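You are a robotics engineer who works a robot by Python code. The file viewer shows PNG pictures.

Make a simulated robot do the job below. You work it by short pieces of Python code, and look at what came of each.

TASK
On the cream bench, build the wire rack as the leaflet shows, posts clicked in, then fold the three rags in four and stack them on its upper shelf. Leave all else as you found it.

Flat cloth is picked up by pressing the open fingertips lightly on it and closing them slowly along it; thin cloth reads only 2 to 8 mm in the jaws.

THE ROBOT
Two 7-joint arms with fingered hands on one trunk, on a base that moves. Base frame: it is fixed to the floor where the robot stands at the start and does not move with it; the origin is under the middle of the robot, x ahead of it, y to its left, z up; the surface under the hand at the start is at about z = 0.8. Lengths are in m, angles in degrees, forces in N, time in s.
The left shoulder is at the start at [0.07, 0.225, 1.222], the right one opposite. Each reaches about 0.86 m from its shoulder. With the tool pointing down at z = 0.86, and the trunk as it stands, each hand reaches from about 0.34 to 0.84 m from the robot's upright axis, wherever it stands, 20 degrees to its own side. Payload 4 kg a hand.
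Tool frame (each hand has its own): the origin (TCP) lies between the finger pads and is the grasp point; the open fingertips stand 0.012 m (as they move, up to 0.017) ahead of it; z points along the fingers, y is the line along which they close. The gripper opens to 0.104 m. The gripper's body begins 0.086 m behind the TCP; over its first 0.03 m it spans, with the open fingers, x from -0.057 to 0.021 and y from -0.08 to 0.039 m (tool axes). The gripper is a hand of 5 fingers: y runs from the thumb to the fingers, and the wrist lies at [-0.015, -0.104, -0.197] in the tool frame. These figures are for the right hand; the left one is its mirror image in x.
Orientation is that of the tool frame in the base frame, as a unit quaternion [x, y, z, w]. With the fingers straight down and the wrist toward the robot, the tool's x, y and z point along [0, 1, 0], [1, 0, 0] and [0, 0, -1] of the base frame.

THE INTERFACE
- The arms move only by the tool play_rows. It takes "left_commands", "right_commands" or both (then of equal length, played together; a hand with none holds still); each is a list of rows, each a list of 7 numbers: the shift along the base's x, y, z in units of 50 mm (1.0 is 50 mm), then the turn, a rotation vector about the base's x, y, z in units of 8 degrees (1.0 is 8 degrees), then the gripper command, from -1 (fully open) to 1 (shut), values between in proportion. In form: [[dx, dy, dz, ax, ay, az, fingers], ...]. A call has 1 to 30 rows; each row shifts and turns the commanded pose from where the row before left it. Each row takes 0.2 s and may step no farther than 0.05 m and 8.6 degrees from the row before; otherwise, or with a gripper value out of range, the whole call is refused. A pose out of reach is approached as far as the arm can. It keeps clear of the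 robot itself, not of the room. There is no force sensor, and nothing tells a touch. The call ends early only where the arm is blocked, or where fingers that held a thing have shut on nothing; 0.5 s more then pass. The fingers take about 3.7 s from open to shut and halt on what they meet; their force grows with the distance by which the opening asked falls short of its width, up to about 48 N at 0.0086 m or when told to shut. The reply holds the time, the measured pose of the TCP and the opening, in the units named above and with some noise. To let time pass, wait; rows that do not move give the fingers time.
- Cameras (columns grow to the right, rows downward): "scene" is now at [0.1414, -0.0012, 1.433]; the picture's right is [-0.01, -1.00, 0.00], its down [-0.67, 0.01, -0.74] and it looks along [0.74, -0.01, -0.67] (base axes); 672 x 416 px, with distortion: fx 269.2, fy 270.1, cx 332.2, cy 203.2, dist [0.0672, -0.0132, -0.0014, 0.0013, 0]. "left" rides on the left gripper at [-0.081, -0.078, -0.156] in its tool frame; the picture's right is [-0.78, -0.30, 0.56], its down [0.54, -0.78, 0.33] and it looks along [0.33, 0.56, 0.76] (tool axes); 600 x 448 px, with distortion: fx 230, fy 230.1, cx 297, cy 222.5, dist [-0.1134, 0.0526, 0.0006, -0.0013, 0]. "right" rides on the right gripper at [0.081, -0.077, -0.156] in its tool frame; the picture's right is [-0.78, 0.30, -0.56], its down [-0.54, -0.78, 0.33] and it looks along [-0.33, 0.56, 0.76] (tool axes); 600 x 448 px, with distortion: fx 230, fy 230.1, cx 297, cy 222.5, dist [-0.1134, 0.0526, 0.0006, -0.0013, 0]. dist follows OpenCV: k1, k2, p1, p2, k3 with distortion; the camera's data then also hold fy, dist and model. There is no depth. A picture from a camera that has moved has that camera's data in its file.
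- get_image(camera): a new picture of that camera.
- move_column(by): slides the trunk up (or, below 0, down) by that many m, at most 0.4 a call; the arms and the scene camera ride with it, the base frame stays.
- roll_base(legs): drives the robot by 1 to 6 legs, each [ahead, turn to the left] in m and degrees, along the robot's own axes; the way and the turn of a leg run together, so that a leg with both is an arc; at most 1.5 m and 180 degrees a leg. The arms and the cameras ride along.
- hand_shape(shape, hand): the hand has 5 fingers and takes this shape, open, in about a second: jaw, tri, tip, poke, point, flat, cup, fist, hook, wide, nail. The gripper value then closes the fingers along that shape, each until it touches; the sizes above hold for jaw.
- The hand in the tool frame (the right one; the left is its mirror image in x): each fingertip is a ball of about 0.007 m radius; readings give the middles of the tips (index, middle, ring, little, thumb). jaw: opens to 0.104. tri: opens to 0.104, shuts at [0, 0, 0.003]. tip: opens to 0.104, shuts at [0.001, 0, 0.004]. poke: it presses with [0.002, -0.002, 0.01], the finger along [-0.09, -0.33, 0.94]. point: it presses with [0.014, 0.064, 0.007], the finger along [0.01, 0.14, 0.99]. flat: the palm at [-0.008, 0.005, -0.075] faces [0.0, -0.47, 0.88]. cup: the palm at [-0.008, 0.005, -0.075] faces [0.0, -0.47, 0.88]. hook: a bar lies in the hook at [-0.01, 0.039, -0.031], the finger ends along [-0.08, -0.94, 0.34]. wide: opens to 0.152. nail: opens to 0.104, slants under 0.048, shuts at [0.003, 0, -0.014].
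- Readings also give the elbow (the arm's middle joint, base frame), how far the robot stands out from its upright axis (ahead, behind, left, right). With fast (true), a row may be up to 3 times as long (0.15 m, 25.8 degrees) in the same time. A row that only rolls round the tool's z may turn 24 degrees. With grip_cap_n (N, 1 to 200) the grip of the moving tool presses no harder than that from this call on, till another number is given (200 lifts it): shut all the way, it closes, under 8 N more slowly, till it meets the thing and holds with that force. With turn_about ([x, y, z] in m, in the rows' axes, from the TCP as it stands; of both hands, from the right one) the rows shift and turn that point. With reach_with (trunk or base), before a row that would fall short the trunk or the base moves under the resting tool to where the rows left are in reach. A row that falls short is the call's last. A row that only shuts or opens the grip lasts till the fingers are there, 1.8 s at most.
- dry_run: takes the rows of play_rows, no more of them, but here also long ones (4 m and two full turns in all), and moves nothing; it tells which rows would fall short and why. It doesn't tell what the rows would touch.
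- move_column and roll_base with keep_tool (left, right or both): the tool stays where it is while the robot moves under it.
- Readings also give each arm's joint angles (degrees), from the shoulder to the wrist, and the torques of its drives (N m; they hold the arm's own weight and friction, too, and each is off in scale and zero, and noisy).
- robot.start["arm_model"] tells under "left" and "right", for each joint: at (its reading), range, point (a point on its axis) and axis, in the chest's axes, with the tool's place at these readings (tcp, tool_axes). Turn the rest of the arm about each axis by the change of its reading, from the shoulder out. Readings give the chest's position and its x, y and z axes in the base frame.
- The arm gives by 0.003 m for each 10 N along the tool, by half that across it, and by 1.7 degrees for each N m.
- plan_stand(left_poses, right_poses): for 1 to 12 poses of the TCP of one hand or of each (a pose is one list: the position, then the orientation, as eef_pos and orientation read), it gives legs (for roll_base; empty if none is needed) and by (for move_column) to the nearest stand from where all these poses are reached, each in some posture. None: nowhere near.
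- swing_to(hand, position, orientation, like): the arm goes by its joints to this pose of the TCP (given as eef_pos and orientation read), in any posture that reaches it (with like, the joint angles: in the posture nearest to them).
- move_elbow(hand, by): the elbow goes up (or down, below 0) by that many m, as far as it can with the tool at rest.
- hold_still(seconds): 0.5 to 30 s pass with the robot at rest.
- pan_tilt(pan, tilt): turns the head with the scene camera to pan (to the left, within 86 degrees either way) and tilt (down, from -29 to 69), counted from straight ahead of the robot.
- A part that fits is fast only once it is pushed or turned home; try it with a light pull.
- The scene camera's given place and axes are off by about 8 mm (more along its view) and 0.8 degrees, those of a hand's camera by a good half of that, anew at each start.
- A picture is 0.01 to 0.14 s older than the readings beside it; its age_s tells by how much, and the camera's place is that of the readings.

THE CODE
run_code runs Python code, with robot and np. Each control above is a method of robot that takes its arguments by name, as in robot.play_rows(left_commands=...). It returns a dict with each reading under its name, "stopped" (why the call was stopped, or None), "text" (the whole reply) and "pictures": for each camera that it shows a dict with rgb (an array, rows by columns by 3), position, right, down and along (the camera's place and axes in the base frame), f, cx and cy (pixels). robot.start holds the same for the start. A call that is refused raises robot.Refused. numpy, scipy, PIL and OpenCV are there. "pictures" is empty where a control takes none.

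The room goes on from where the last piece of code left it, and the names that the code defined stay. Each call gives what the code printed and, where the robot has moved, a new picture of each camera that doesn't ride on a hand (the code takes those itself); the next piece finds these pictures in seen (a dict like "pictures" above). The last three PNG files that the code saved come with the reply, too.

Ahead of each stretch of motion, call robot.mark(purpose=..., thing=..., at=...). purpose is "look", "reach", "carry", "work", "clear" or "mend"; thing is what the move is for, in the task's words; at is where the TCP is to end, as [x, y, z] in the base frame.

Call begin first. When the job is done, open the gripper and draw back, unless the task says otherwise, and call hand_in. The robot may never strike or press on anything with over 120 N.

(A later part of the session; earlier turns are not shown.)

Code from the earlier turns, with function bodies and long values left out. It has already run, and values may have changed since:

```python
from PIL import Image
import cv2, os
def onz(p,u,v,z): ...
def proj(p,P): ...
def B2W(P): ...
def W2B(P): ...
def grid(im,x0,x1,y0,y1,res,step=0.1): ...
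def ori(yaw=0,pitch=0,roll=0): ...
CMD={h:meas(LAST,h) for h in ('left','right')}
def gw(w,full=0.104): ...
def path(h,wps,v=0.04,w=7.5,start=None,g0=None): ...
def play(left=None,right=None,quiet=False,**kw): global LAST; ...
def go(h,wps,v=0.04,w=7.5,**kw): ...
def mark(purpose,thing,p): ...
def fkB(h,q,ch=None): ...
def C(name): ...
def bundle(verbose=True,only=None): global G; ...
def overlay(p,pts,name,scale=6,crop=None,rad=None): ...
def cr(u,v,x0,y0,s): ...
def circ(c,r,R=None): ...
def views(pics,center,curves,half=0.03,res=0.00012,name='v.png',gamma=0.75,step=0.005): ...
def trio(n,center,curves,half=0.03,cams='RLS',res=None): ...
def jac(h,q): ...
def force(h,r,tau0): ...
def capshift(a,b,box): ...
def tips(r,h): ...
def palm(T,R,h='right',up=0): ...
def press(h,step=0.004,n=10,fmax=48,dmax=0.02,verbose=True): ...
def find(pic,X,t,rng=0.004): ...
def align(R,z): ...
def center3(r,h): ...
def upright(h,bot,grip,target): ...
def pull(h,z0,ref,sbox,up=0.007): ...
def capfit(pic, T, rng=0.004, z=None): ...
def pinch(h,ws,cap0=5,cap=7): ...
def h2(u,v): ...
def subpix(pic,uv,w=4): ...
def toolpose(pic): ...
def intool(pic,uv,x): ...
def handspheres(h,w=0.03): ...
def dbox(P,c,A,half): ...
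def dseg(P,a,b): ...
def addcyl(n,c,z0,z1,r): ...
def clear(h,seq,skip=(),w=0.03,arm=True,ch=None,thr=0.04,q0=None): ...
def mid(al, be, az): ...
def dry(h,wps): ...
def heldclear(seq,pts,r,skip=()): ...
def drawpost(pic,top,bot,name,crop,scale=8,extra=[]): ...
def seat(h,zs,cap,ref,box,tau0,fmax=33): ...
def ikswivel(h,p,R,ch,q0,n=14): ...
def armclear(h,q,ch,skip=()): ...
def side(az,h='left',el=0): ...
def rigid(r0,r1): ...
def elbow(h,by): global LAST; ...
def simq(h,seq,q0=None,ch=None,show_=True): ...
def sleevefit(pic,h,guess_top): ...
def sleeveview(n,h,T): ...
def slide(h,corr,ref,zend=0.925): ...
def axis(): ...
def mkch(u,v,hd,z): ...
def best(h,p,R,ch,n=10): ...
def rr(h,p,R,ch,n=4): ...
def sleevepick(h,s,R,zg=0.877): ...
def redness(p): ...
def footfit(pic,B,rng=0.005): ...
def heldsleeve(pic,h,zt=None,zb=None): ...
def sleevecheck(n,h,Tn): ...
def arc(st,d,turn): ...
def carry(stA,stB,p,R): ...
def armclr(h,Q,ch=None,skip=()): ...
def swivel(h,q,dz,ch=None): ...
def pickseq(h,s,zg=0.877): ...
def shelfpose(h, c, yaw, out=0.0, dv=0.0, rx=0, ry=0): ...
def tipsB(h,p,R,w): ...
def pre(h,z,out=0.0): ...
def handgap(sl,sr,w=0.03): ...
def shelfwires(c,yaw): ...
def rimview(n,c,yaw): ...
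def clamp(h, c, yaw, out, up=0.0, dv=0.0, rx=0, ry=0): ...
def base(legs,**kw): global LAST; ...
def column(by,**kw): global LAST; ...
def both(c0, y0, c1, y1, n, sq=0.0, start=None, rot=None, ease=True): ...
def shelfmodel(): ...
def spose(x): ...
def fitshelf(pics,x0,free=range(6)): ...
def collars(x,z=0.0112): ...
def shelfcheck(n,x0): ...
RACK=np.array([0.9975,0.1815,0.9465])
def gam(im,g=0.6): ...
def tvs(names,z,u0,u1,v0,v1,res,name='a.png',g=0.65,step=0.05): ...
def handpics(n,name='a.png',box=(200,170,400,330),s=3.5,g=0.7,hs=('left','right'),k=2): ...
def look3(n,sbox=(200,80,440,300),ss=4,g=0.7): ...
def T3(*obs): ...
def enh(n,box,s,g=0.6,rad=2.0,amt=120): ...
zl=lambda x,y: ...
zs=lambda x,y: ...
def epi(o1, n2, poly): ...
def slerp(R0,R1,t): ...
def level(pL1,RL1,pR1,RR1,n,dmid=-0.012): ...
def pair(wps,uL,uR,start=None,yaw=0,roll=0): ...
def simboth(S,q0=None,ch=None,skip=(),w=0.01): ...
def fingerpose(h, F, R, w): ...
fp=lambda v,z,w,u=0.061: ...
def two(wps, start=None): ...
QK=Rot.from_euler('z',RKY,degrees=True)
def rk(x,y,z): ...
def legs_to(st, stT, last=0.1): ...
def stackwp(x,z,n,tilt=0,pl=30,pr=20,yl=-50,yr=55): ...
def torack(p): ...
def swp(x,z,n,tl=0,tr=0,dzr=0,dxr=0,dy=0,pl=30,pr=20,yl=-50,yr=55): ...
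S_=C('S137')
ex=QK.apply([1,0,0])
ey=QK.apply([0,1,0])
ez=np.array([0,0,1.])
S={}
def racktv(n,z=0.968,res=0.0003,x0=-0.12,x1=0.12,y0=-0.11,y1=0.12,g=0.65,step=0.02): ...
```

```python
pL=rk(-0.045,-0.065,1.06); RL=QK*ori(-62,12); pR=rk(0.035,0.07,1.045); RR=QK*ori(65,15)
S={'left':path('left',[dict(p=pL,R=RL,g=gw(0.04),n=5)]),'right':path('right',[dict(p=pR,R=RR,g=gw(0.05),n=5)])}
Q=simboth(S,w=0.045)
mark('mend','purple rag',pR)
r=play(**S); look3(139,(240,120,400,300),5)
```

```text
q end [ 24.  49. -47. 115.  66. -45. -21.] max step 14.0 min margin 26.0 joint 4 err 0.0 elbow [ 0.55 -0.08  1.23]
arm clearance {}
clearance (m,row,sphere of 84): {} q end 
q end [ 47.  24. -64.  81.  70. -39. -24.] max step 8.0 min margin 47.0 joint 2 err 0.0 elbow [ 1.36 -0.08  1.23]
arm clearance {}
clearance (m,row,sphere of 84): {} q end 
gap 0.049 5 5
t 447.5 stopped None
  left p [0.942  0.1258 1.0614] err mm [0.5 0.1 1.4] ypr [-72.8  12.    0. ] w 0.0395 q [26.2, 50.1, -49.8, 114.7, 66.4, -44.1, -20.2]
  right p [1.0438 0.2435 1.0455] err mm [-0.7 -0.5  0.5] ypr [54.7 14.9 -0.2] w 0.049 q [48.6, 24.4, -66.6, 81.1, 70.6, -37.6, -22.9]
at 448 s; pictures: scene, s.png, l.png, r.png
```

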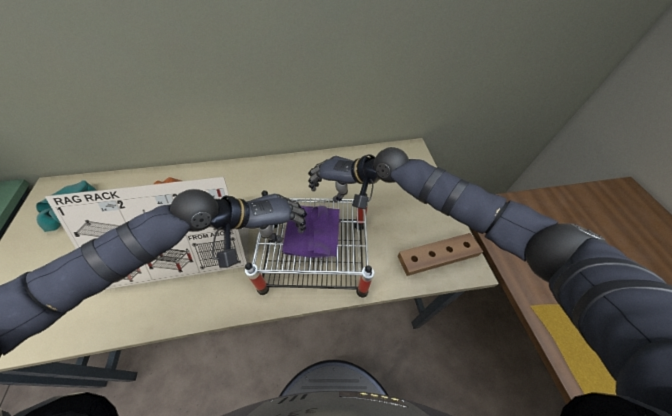

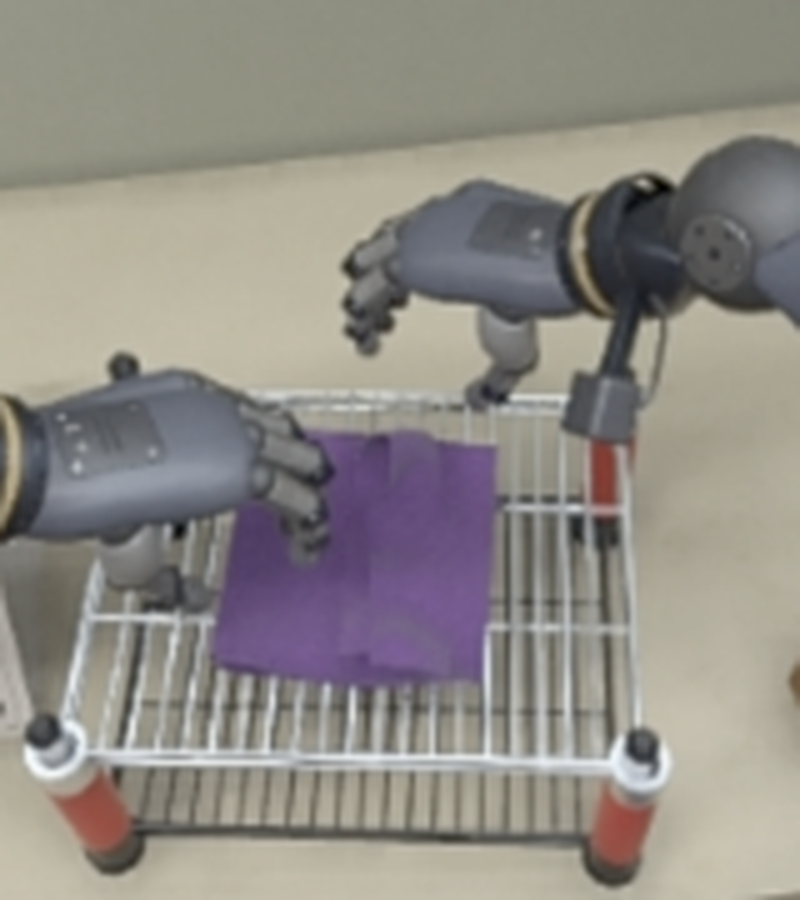

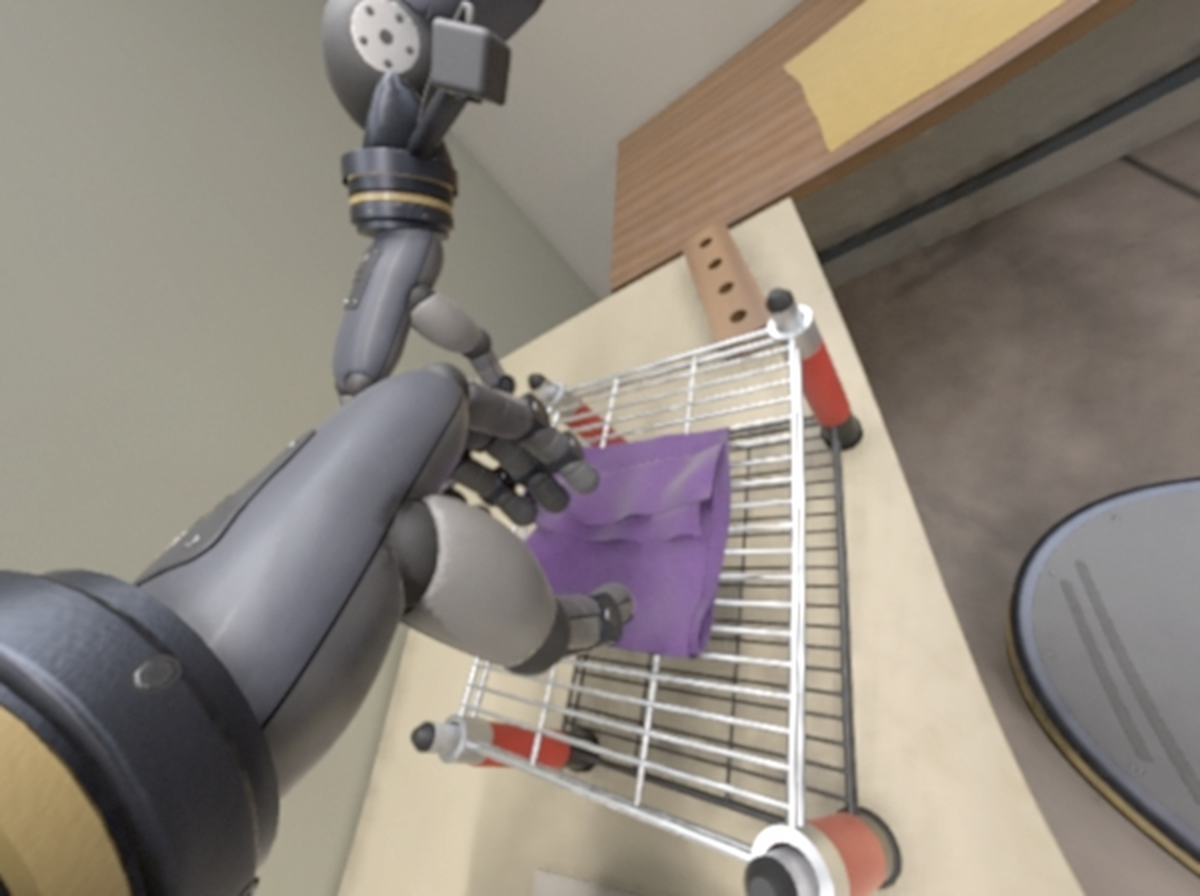

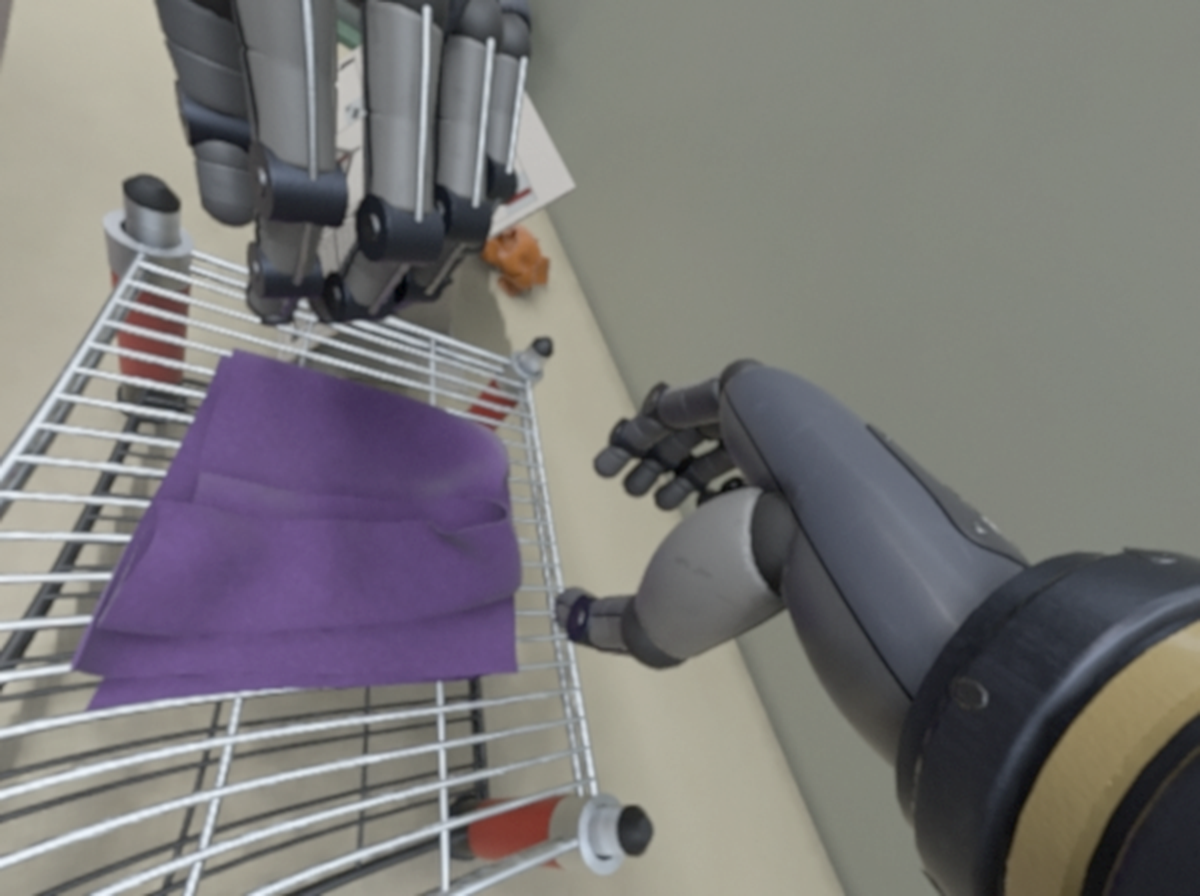

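```python
Image.fromarray(np.hstack([racktv('L139',0.972,0.0004),racktv('R139',0.972,0.0004),racktv('S139',0.972,0.0004)])).save('c.png')
Image.fromarray(enh('L139',(255,205,375,335),8)).save('a.png')
Image.fromarray(enh('R139',(30,165,270,360),5)).save('b.png')
```

```text
at 448 s; pictures: c.png, a.png, b.png
```

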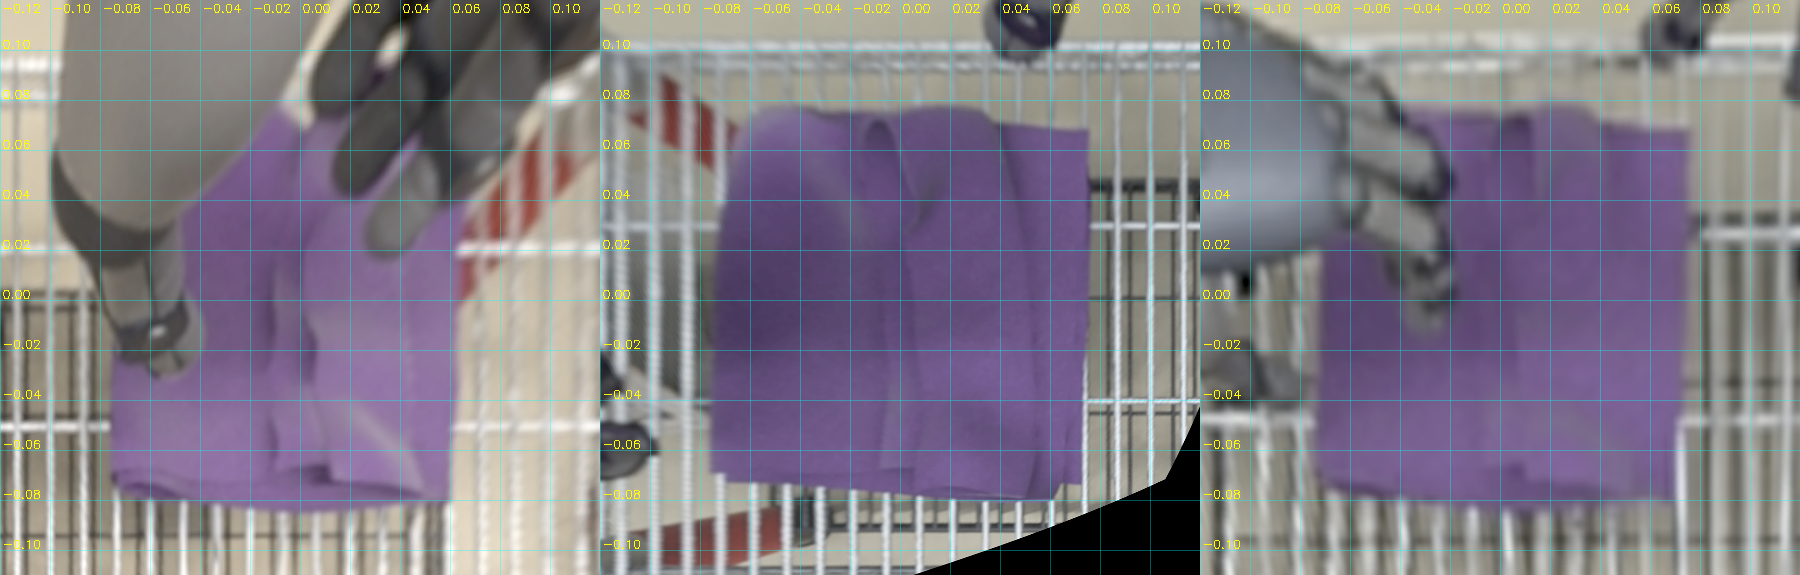

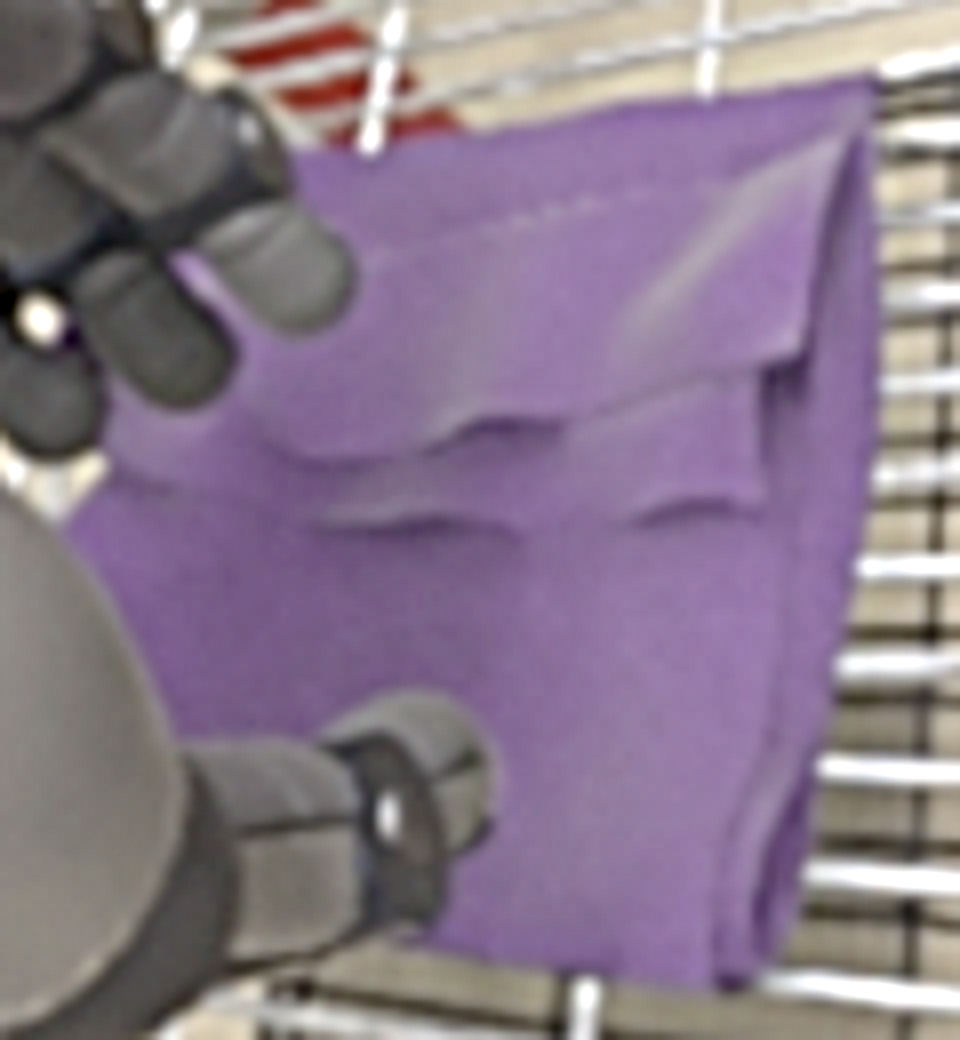

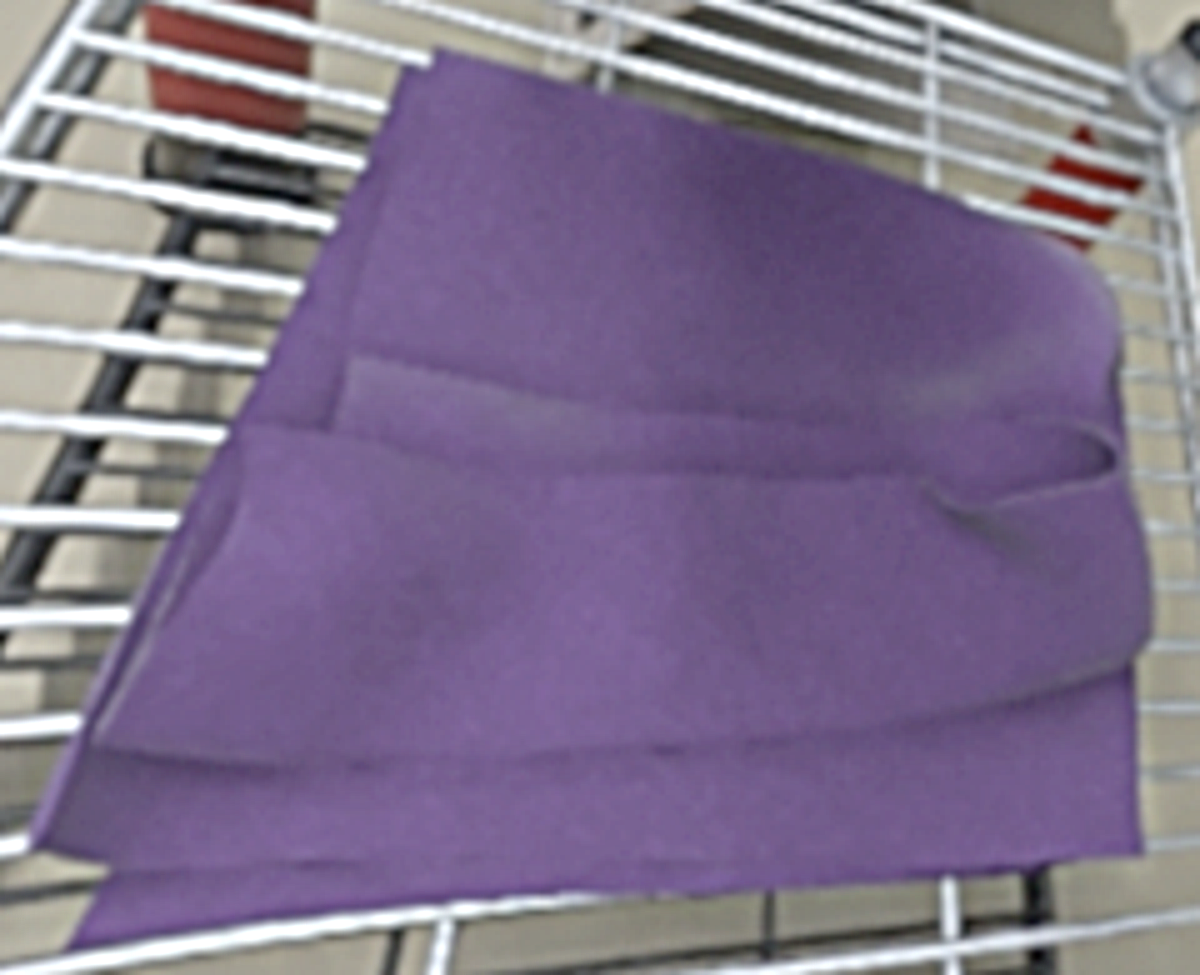

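```python
def TR(*o):
    X,res=T3(*o); return torack(X).round(4),res
print('outer near',TR(('L139',355.4,249.4),('R139',78.6,250.6),('L138',270+692/6,265+620/6)))
print('inner near',TR(('L139',350.3,268.1),('R139',100,236),('L138',270+667/6,265+705/6)))
print('hinge near',TR(('L139',255+845/8,205+140/8),('R139',30+92/5,165+745/5),('L138',270+745/6,265+340/6)))
print('far loop',TR(('R139',253,257),('L138',282.5,330.3)))
print('far dent',TR(('R139',30+925/5,165+485/5),('L138',270+255/6,265+440/6)))
print('crease near top',TR(('L139',255+718/8,205+985/8),('R139',30+437/5,165+48/5)))
print('foot near',TR(('L139',255+875/8,205+75/8),('R139',30+70/5,165+948/5),('L138',270+780/6,265+205/6)))
print('foot far',TR(('R139',30+1140/5,165+853/5),('L138',270+183/6,265+88/6)))
# wire crossing for a deck reference
```

```text
outer near (array([ 0.009 , -0.0756,  0.9776]), [[-0.2, -0.1], [0.3, -0.3], [0.4, -0.1]])
inner near (array([-0.0094, -0.0668,  0.9687]), [[-0.2, -0.3], [0.6, 0.3], [0.5, 0.8]])
hinge near (array([ 0.0489, -0.0775,  0.9704]), [[1.1, -0.7], [3.8, -1.9], [-0.1, -0.2]])
far loop (array([0.0097, 0.0529, 1.003 ]), [[-0.1, 0.5], [-0.2, 0.3]])
far dent (array([0.005 , 0.0267, 0.9752]), [[-0.0, 0.0], [-0.0, 0.0]])
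crease near top (array([-0.0754, -0.0688,  0.9713]), [[-0.5, 0.2], [-0.7, 0.2]])
foot near (array([ 0.069 , -0.0744,  0.9563]), [[0.4, -0.0], [1.3, -2.0], [-0.3, -1.0]])
foot far (array([0.0735, 0.0709, 0.9673]), [[0.0, -1.2], [0.2, -0.7]])
at 448 s; pictures: none, as the robot has not moved
```

```python
def rtips(h,p,R,w): return np.array([torack(t) for t in tipsB(h,p,R,w)]).round(3)
RR=QK*ori(75,6); RL=QK*ori(-75,0)
pR0=rk(0.012,0.05,0.9855); pL0=rk(0.016,-0.054,0.9805)
print(rtips('right',pR0,RR,0.065)); print(rtips('left',pL0,RL,0.07))
S={'left':path('left',[dict(p=pL0+[0,0,0.025],R=RL,g=gw(0.07),n=5),dict(p=pL0,n=2)]),'right':path('right',[dict(p=pR0+[0,0,0.025],R=RR,g=gw(0.065),n=5),dict(p=pR0,n=2)])}
Q=simboth(S,w=0.068)
S2={'left':[(pL0,RL,gw(0.07))]*3,'right':[(rk(0.035,0.05,0.987),RR,1),(rk(0.035,0.05,1.0),RR,1),(rk(0.03,0.055,1.01),RR,1)]}
simboth(S2,Q,w=0.068);
```

```text
[[-0.028  0.054  0.986]
 [-0.024  0.071  0.986]
 [-0.02   0.087  0.99 ]
 [ 0.051  0.04   0.978]]
[[ 0.058 -0.049  0.976]
 [ 0.054 -0.033  0.976]
 [ 0.051 -0.017  0.98 ]
 [-0.026 -0.065  0.978]]
q end [ 35.  32. -61.  96.  63. -55. -30.] max step 3.0 min margin 32.0 joint 4 err 0.0 elbow [ 0.63 -0.03  1.2 ]
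arm clearance {}
clearance (m,row,sphere of 84): {'rack': (0.0115, 6, 0)} q end 
q end [ 50.  16. -71.  68.  76. -43. -37.] max step 2.0 min margin 39.0 joint 2 err 0.0 elbow [ 1.32 -0.05  1.23]
arm clearance {}
clearance (m,row,sphere of 84): {'rack': (0.0122, 6, 68)} q end 
gap 0.01 7 7
q end [ 35.  32. -61.  96.  63. -55. -30.] max step 0.0 min margin 48.0 joint 4 err 0.0 elbow [ 0.63 -0.03  1.2 ]
arm clearance {}
clearance (m,row,sphere of 84): {'rack': (0.0115, 0, 0)} q end 
q end [ 51.  19. -70.  72.  77. -46. -35.] max step 3.0 min margin 42.0 joint 2 err 0.0 elbow [ 1.34 -0.06  1.24]
arm clearance {}
clearance (m,row,sphere of 84): {'rack': (0.0137, 0, 68)} q end 
gap 0.019 3 3
at 448 s; pictures: none, as the robot has not moved
```

```python
mark('mend','purple rag',pR0)
S={'left':path('left',[dict(p=rk(0.0,-0.068,1.02),R=RL,g=gw(0.07),n=6)]),'right':path('right',[dict(p=pR0+[0,0,0.025],R=RR,g=gw(0.065),n=4),dict(p=pR0,n=2)])}
print(handgap(S['left'],S['right'],0.068).min())
r=play(**S); look3(140,(240,120,400,300),5)
```

```text
0.023
t 450.0 stopped None
  left p [0.9862 0.1147 1.0209] err mm [1.  0.1 0.9] ypr [-85.7  -0.1  -0.1] w 0.0695 q [35.7, 37.1, -59.3, 104.8, 64.0, -58.8, -25.8]
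  right p [1.0186 0.2282 0.9864] err mm [ 0.2 -0.3  0.9] ypr [64.5  5.9  0. ] w 0.0635 q [50.5, 16.1, -72.0, 68.5, 76.8, -43.1, -36.0]
at 450 s; pictures: scene, s.png, l.png, r.png
```

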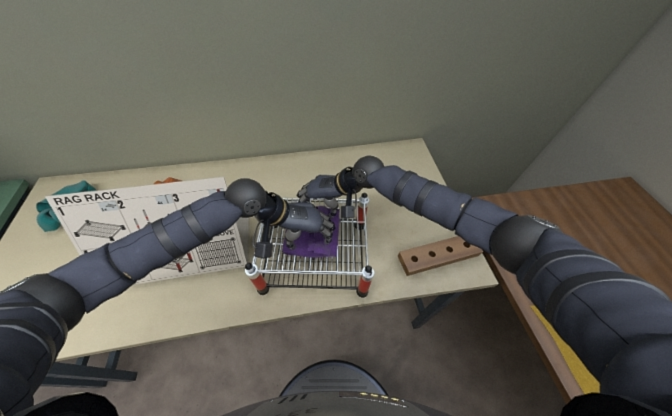

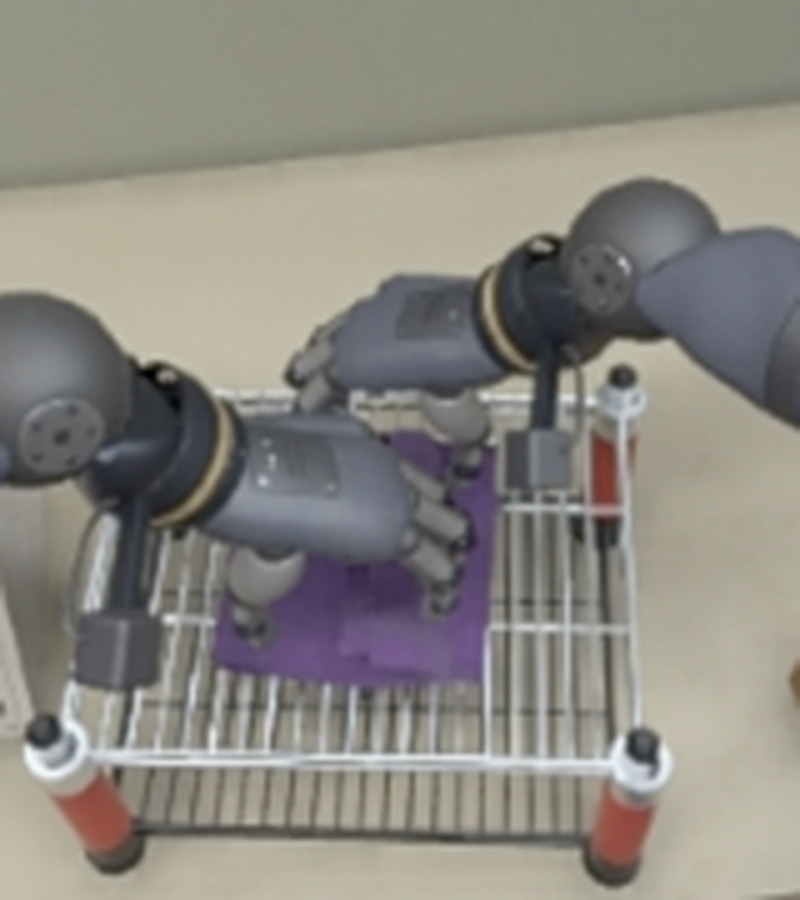

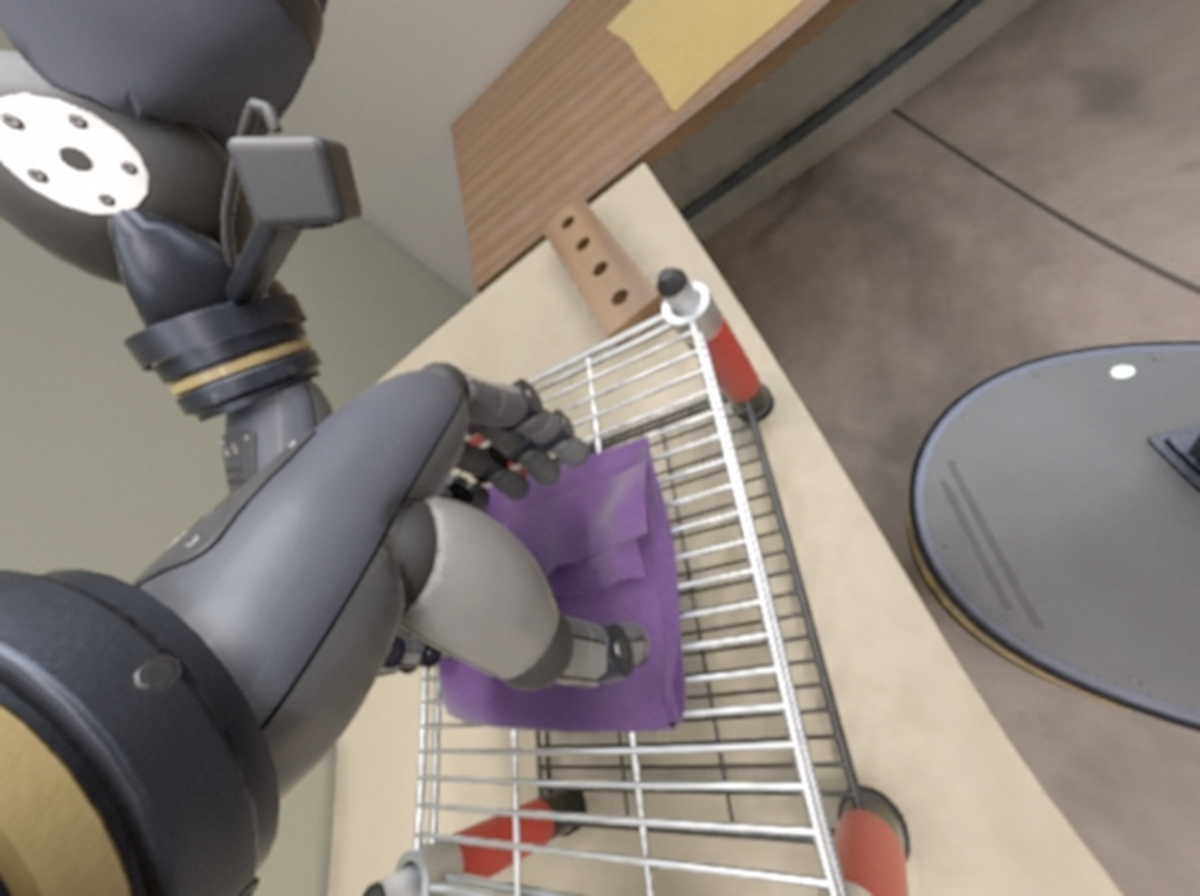

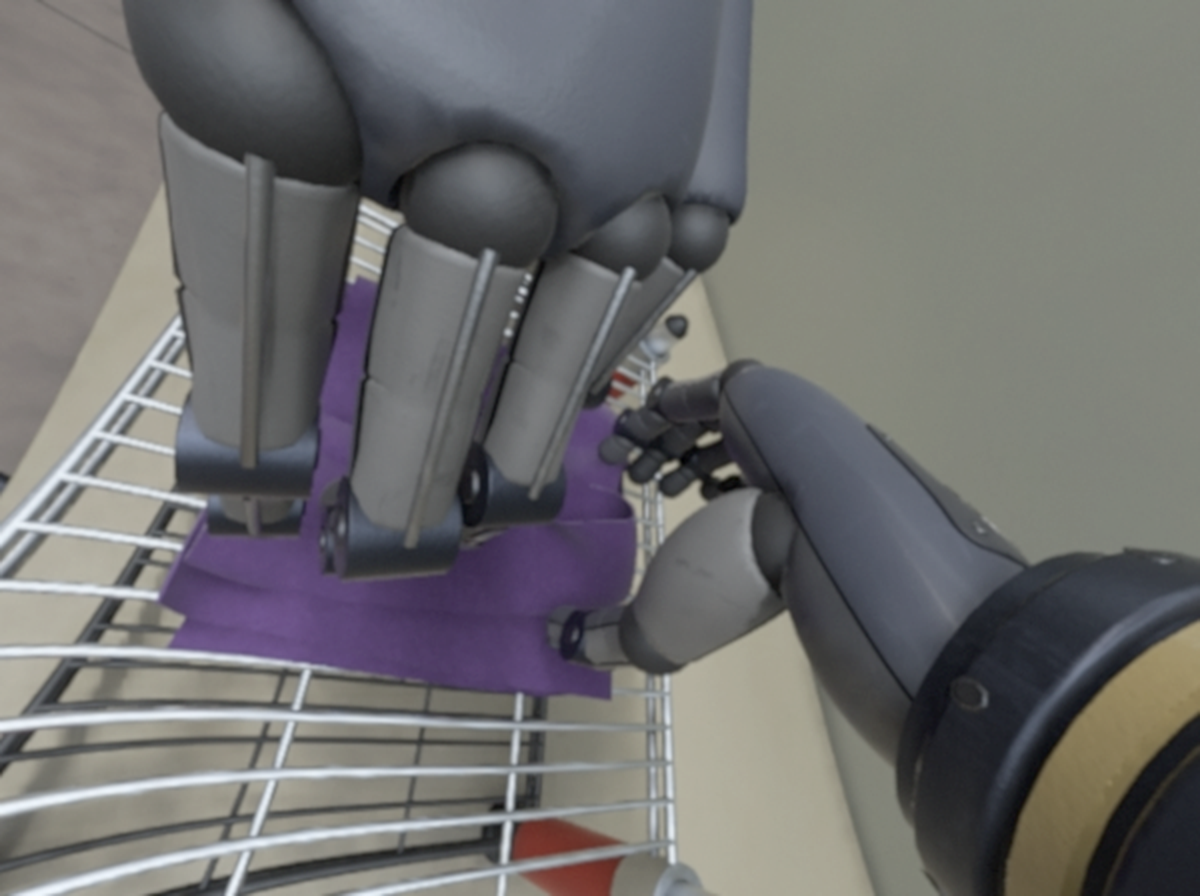

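```python
r=go('right',[dict(p=rk(0.028,0.048,0.9835),g=gw(0.033),n=6)])
handpics(141,'a.png',(200,170,400,370),4)
```

```text
t 451.6 stopped None
  right p [1.0347 0.2241 0.9849] err mm [1.  0.5 1.4] ypr [64.5  5.9  0. ] w 0.0342 q [49.8, 18.4, -71.4, 70.1, 77.6, -43.3, -37.2]
at 452 s; pictures: scene, a.png
```

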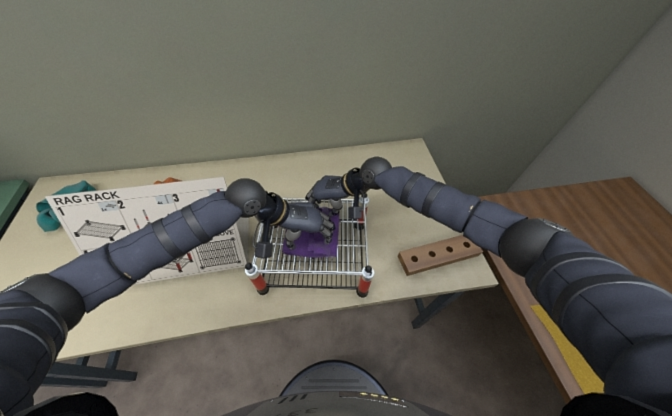

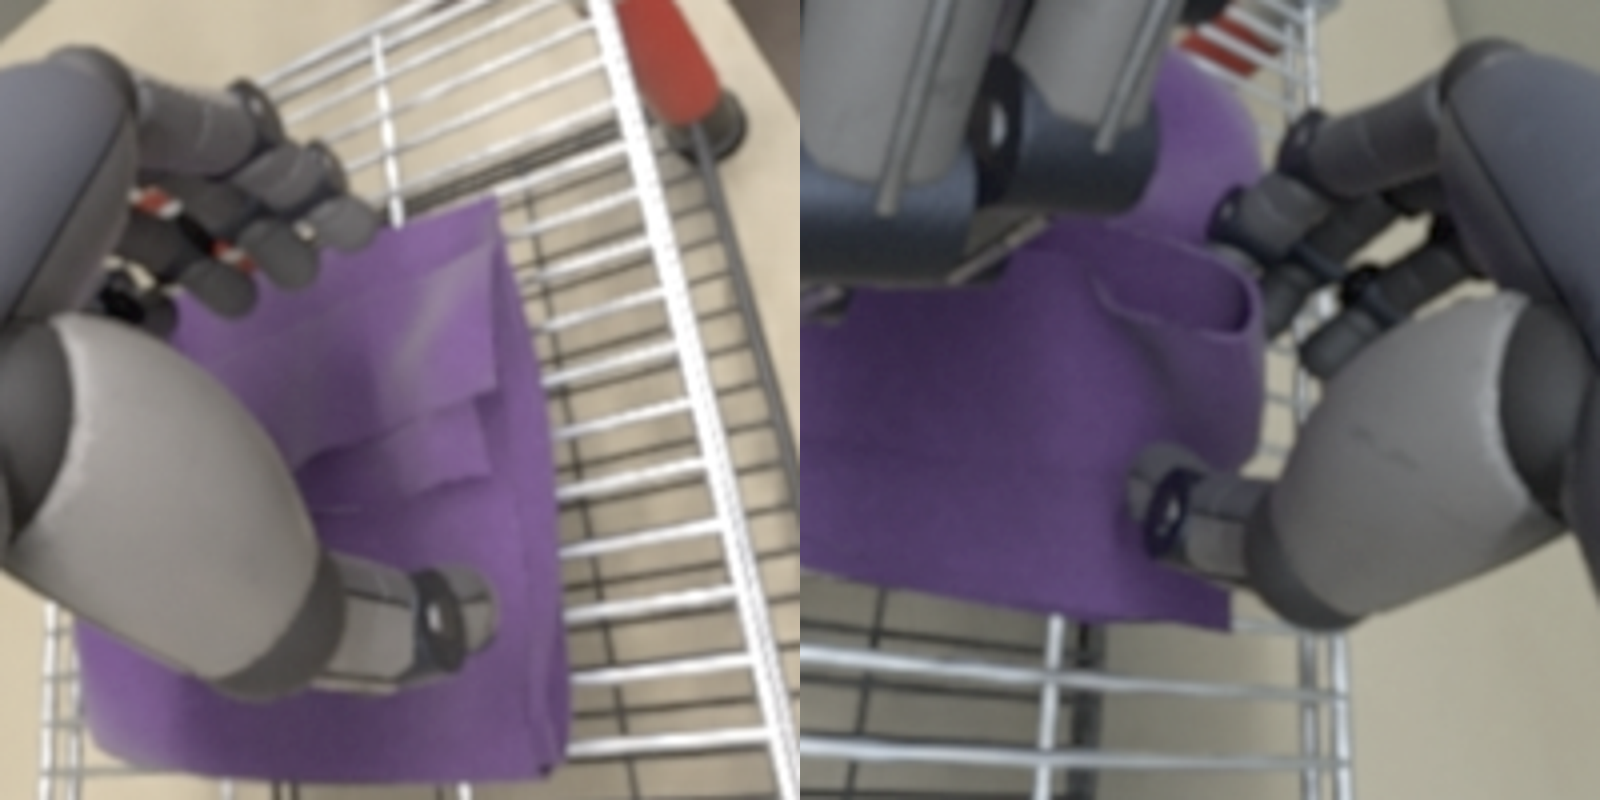

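```python
r=go('right',[dict(p=rk(0.037,0.045,0.994),g=gw(0.008),n=5),dict(g=1,gnow=True,n=1)],grip_cap_n=20)
look3(142,(260,160,380,280),7); handpics(142,'l.png',(200,170,400,370),4)
```

```text
t 453.6 stopped None
  right p [1.0426 0.2193 0.9951] err mm [0.6 0.3 1.1] ypr [64.5  5.9  0. ] w 0.0068 q [50.0, 20.5, -71.1, 73.4, 77.2, -44.2, -35.5]
at 454 s; pictures: scene, s.png, r.png, l.png
```

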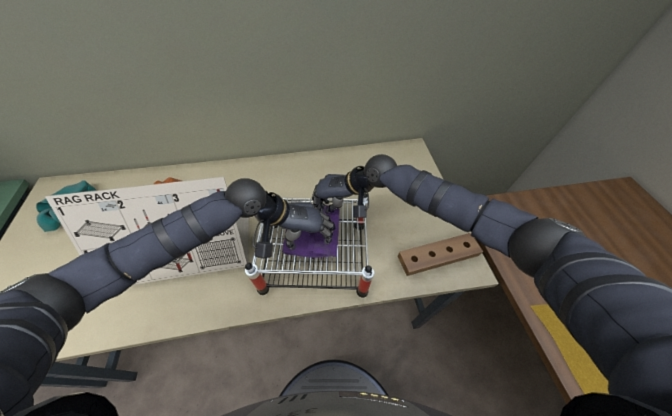

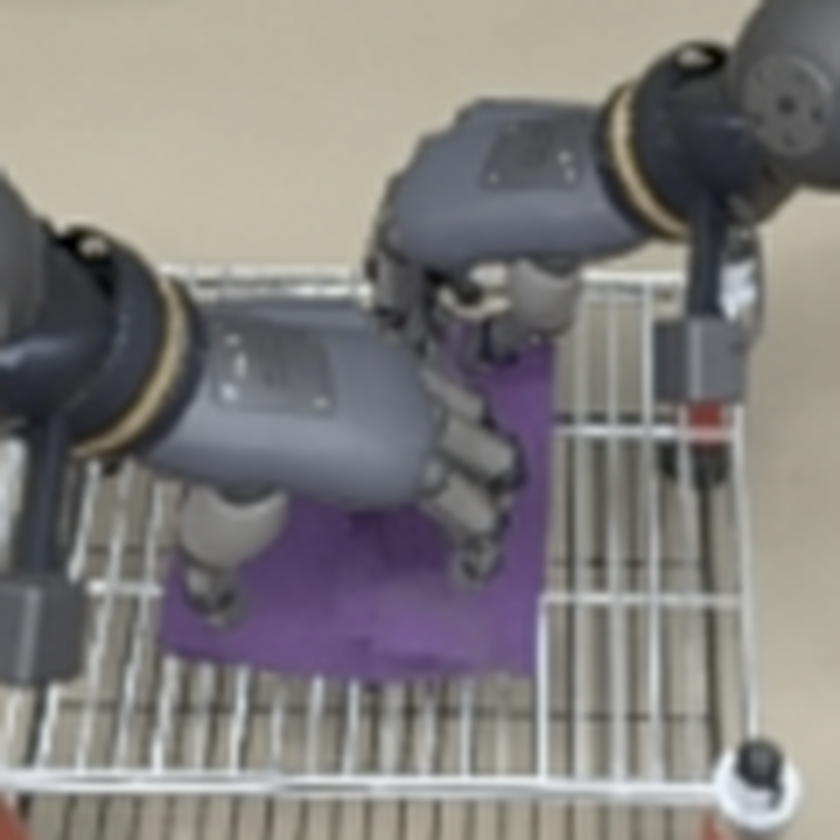

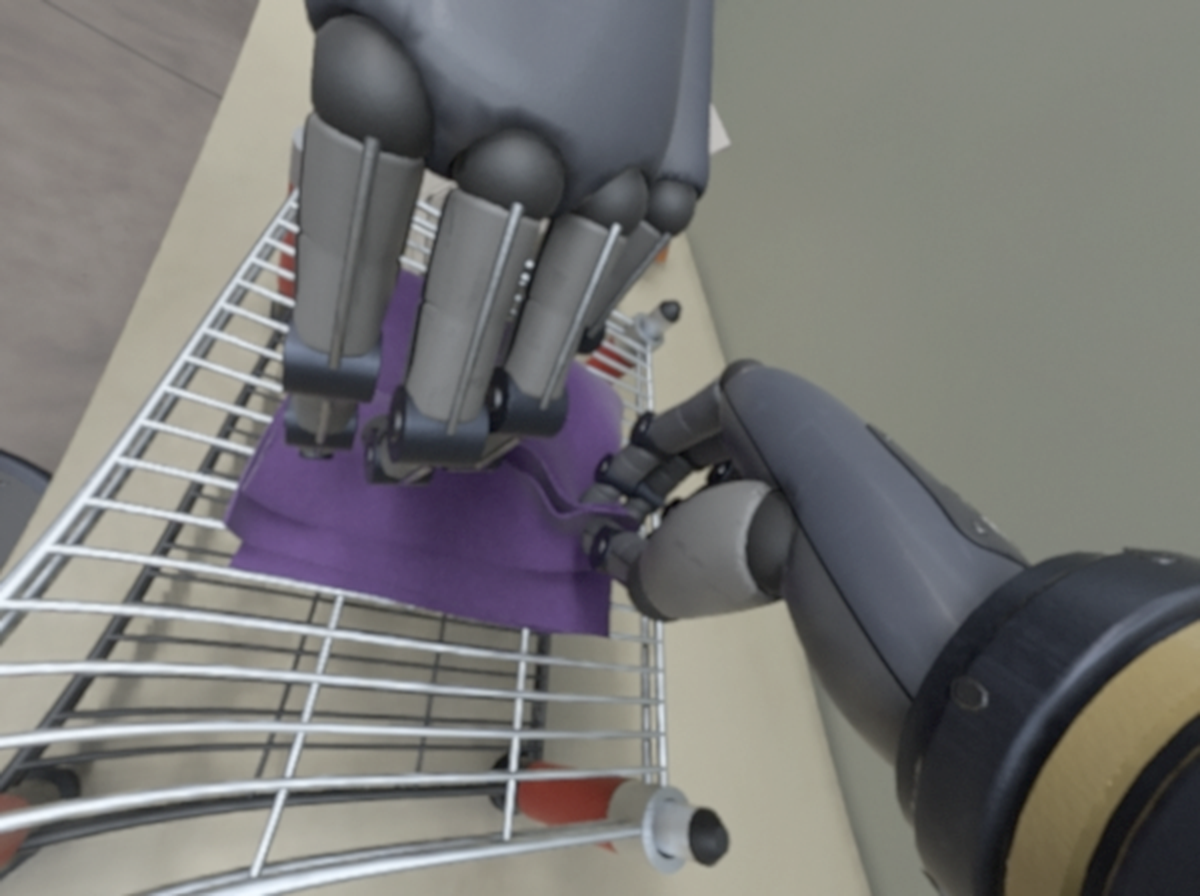

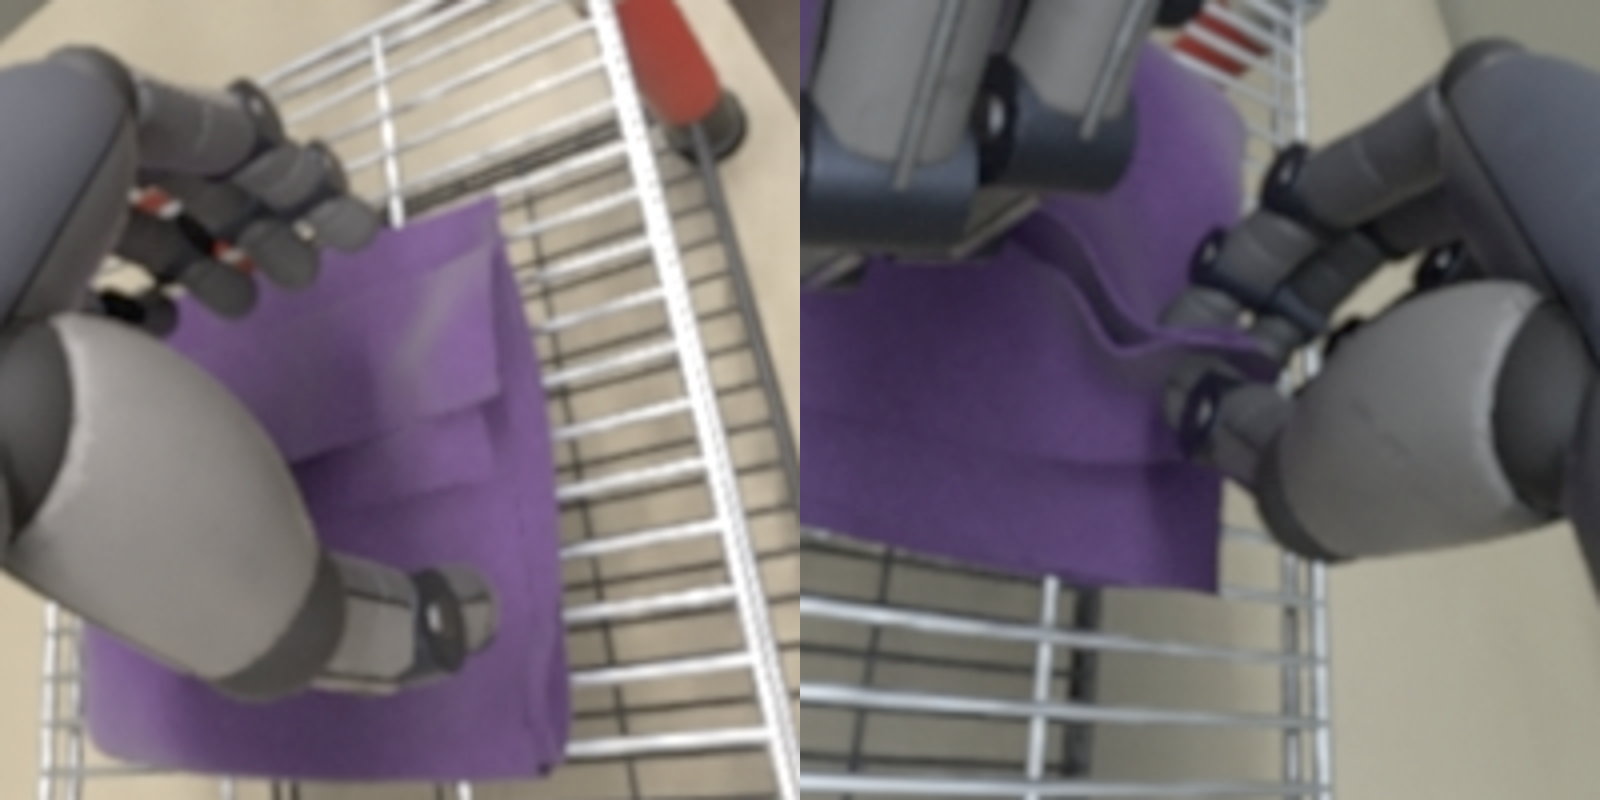

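```python
RL=QK*ori(-80,0); pL0=rk(0.014,-0.046,0.981)
S={'left':path('left',[dict(p=pL0+[0,0,0.012],R=RL,n=3),dict(p=pL0,n=1)]),'right':path('right',[dict(p=rk(0.03,0.05,1.026),n=4)])}
print(rtips('left',pL0,RL,0.07))
def gap2(SL,SR,wl,wr):
    A=handspheres('left',wl); B=handspheres('right',wr); out=[]
    n=max(len(SL),len(SR)); SL=list(SL)+[SL[-1]]*(n-len(SL)); SR=list(SR)+[SR[-1]]*(n-len(SR))
    for (p,R,_),(q,Q_,_2) in zip(SL,SR):
        P1=p+R.apply(A[:,:3]); P2=q+Q_.apply(B[:,:3]); d=np.linalg.norm(P1[:,None]-P2[None],axis=2)-A[:,3][:,None]-B[:,3][None]
        i,j=np.unravel_index(d.argmin(),d.shape); out.append((round(float(d.min()),3),int(i),int(j)))
    return out
print(gap2(S['left'],S['right'],0.07,0.007))
print(gap2([(rk(0.04,-0.05,0.995),RL,1)],S['right'][-1:],0.007,0.007))
```

```text
[[ 0.056 -0.045  0.977]
 [ 0.053 -0.028  0.977]
 [ 0.052 -0.012  0.981]
 [-0.028 -0.053  0.978]]
[(0.025, 54, 74), (0.019, 55, 74), (0.017, 54, 71), (0.02, 55, 71)]
[(0.013, 59, 74)]
at 454 s; pictures: none, as the robot has not moved
```

```python
mark('mend','purple rag',pL0)
r=play(**S); look3(143,(260,160,380,280),7); handpics(143,'l.png',(200,170,400,370),4)
```

```text
t 455.0 stopped None
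  left p [1.0042 0.1338 0.9818] err mm [1.2 0.  0.8] ypr [-90.7  -0.3  -0.1] w 0.0695 q [37.0, 31.1, -61.4, 92.7, 68.3, -57.0, -37.9]
  right p [1.0369 0.2254 1.0276] err mm [0.8 0.1 1.6] ypr [64.5  5.9  0. ] w 0.0046 q [52.6, 20.7, -70.4, 76.1, 76.3, -47.1, -31.6]
at 455 s; pictures: scene, s.png, r.png, l.png
```

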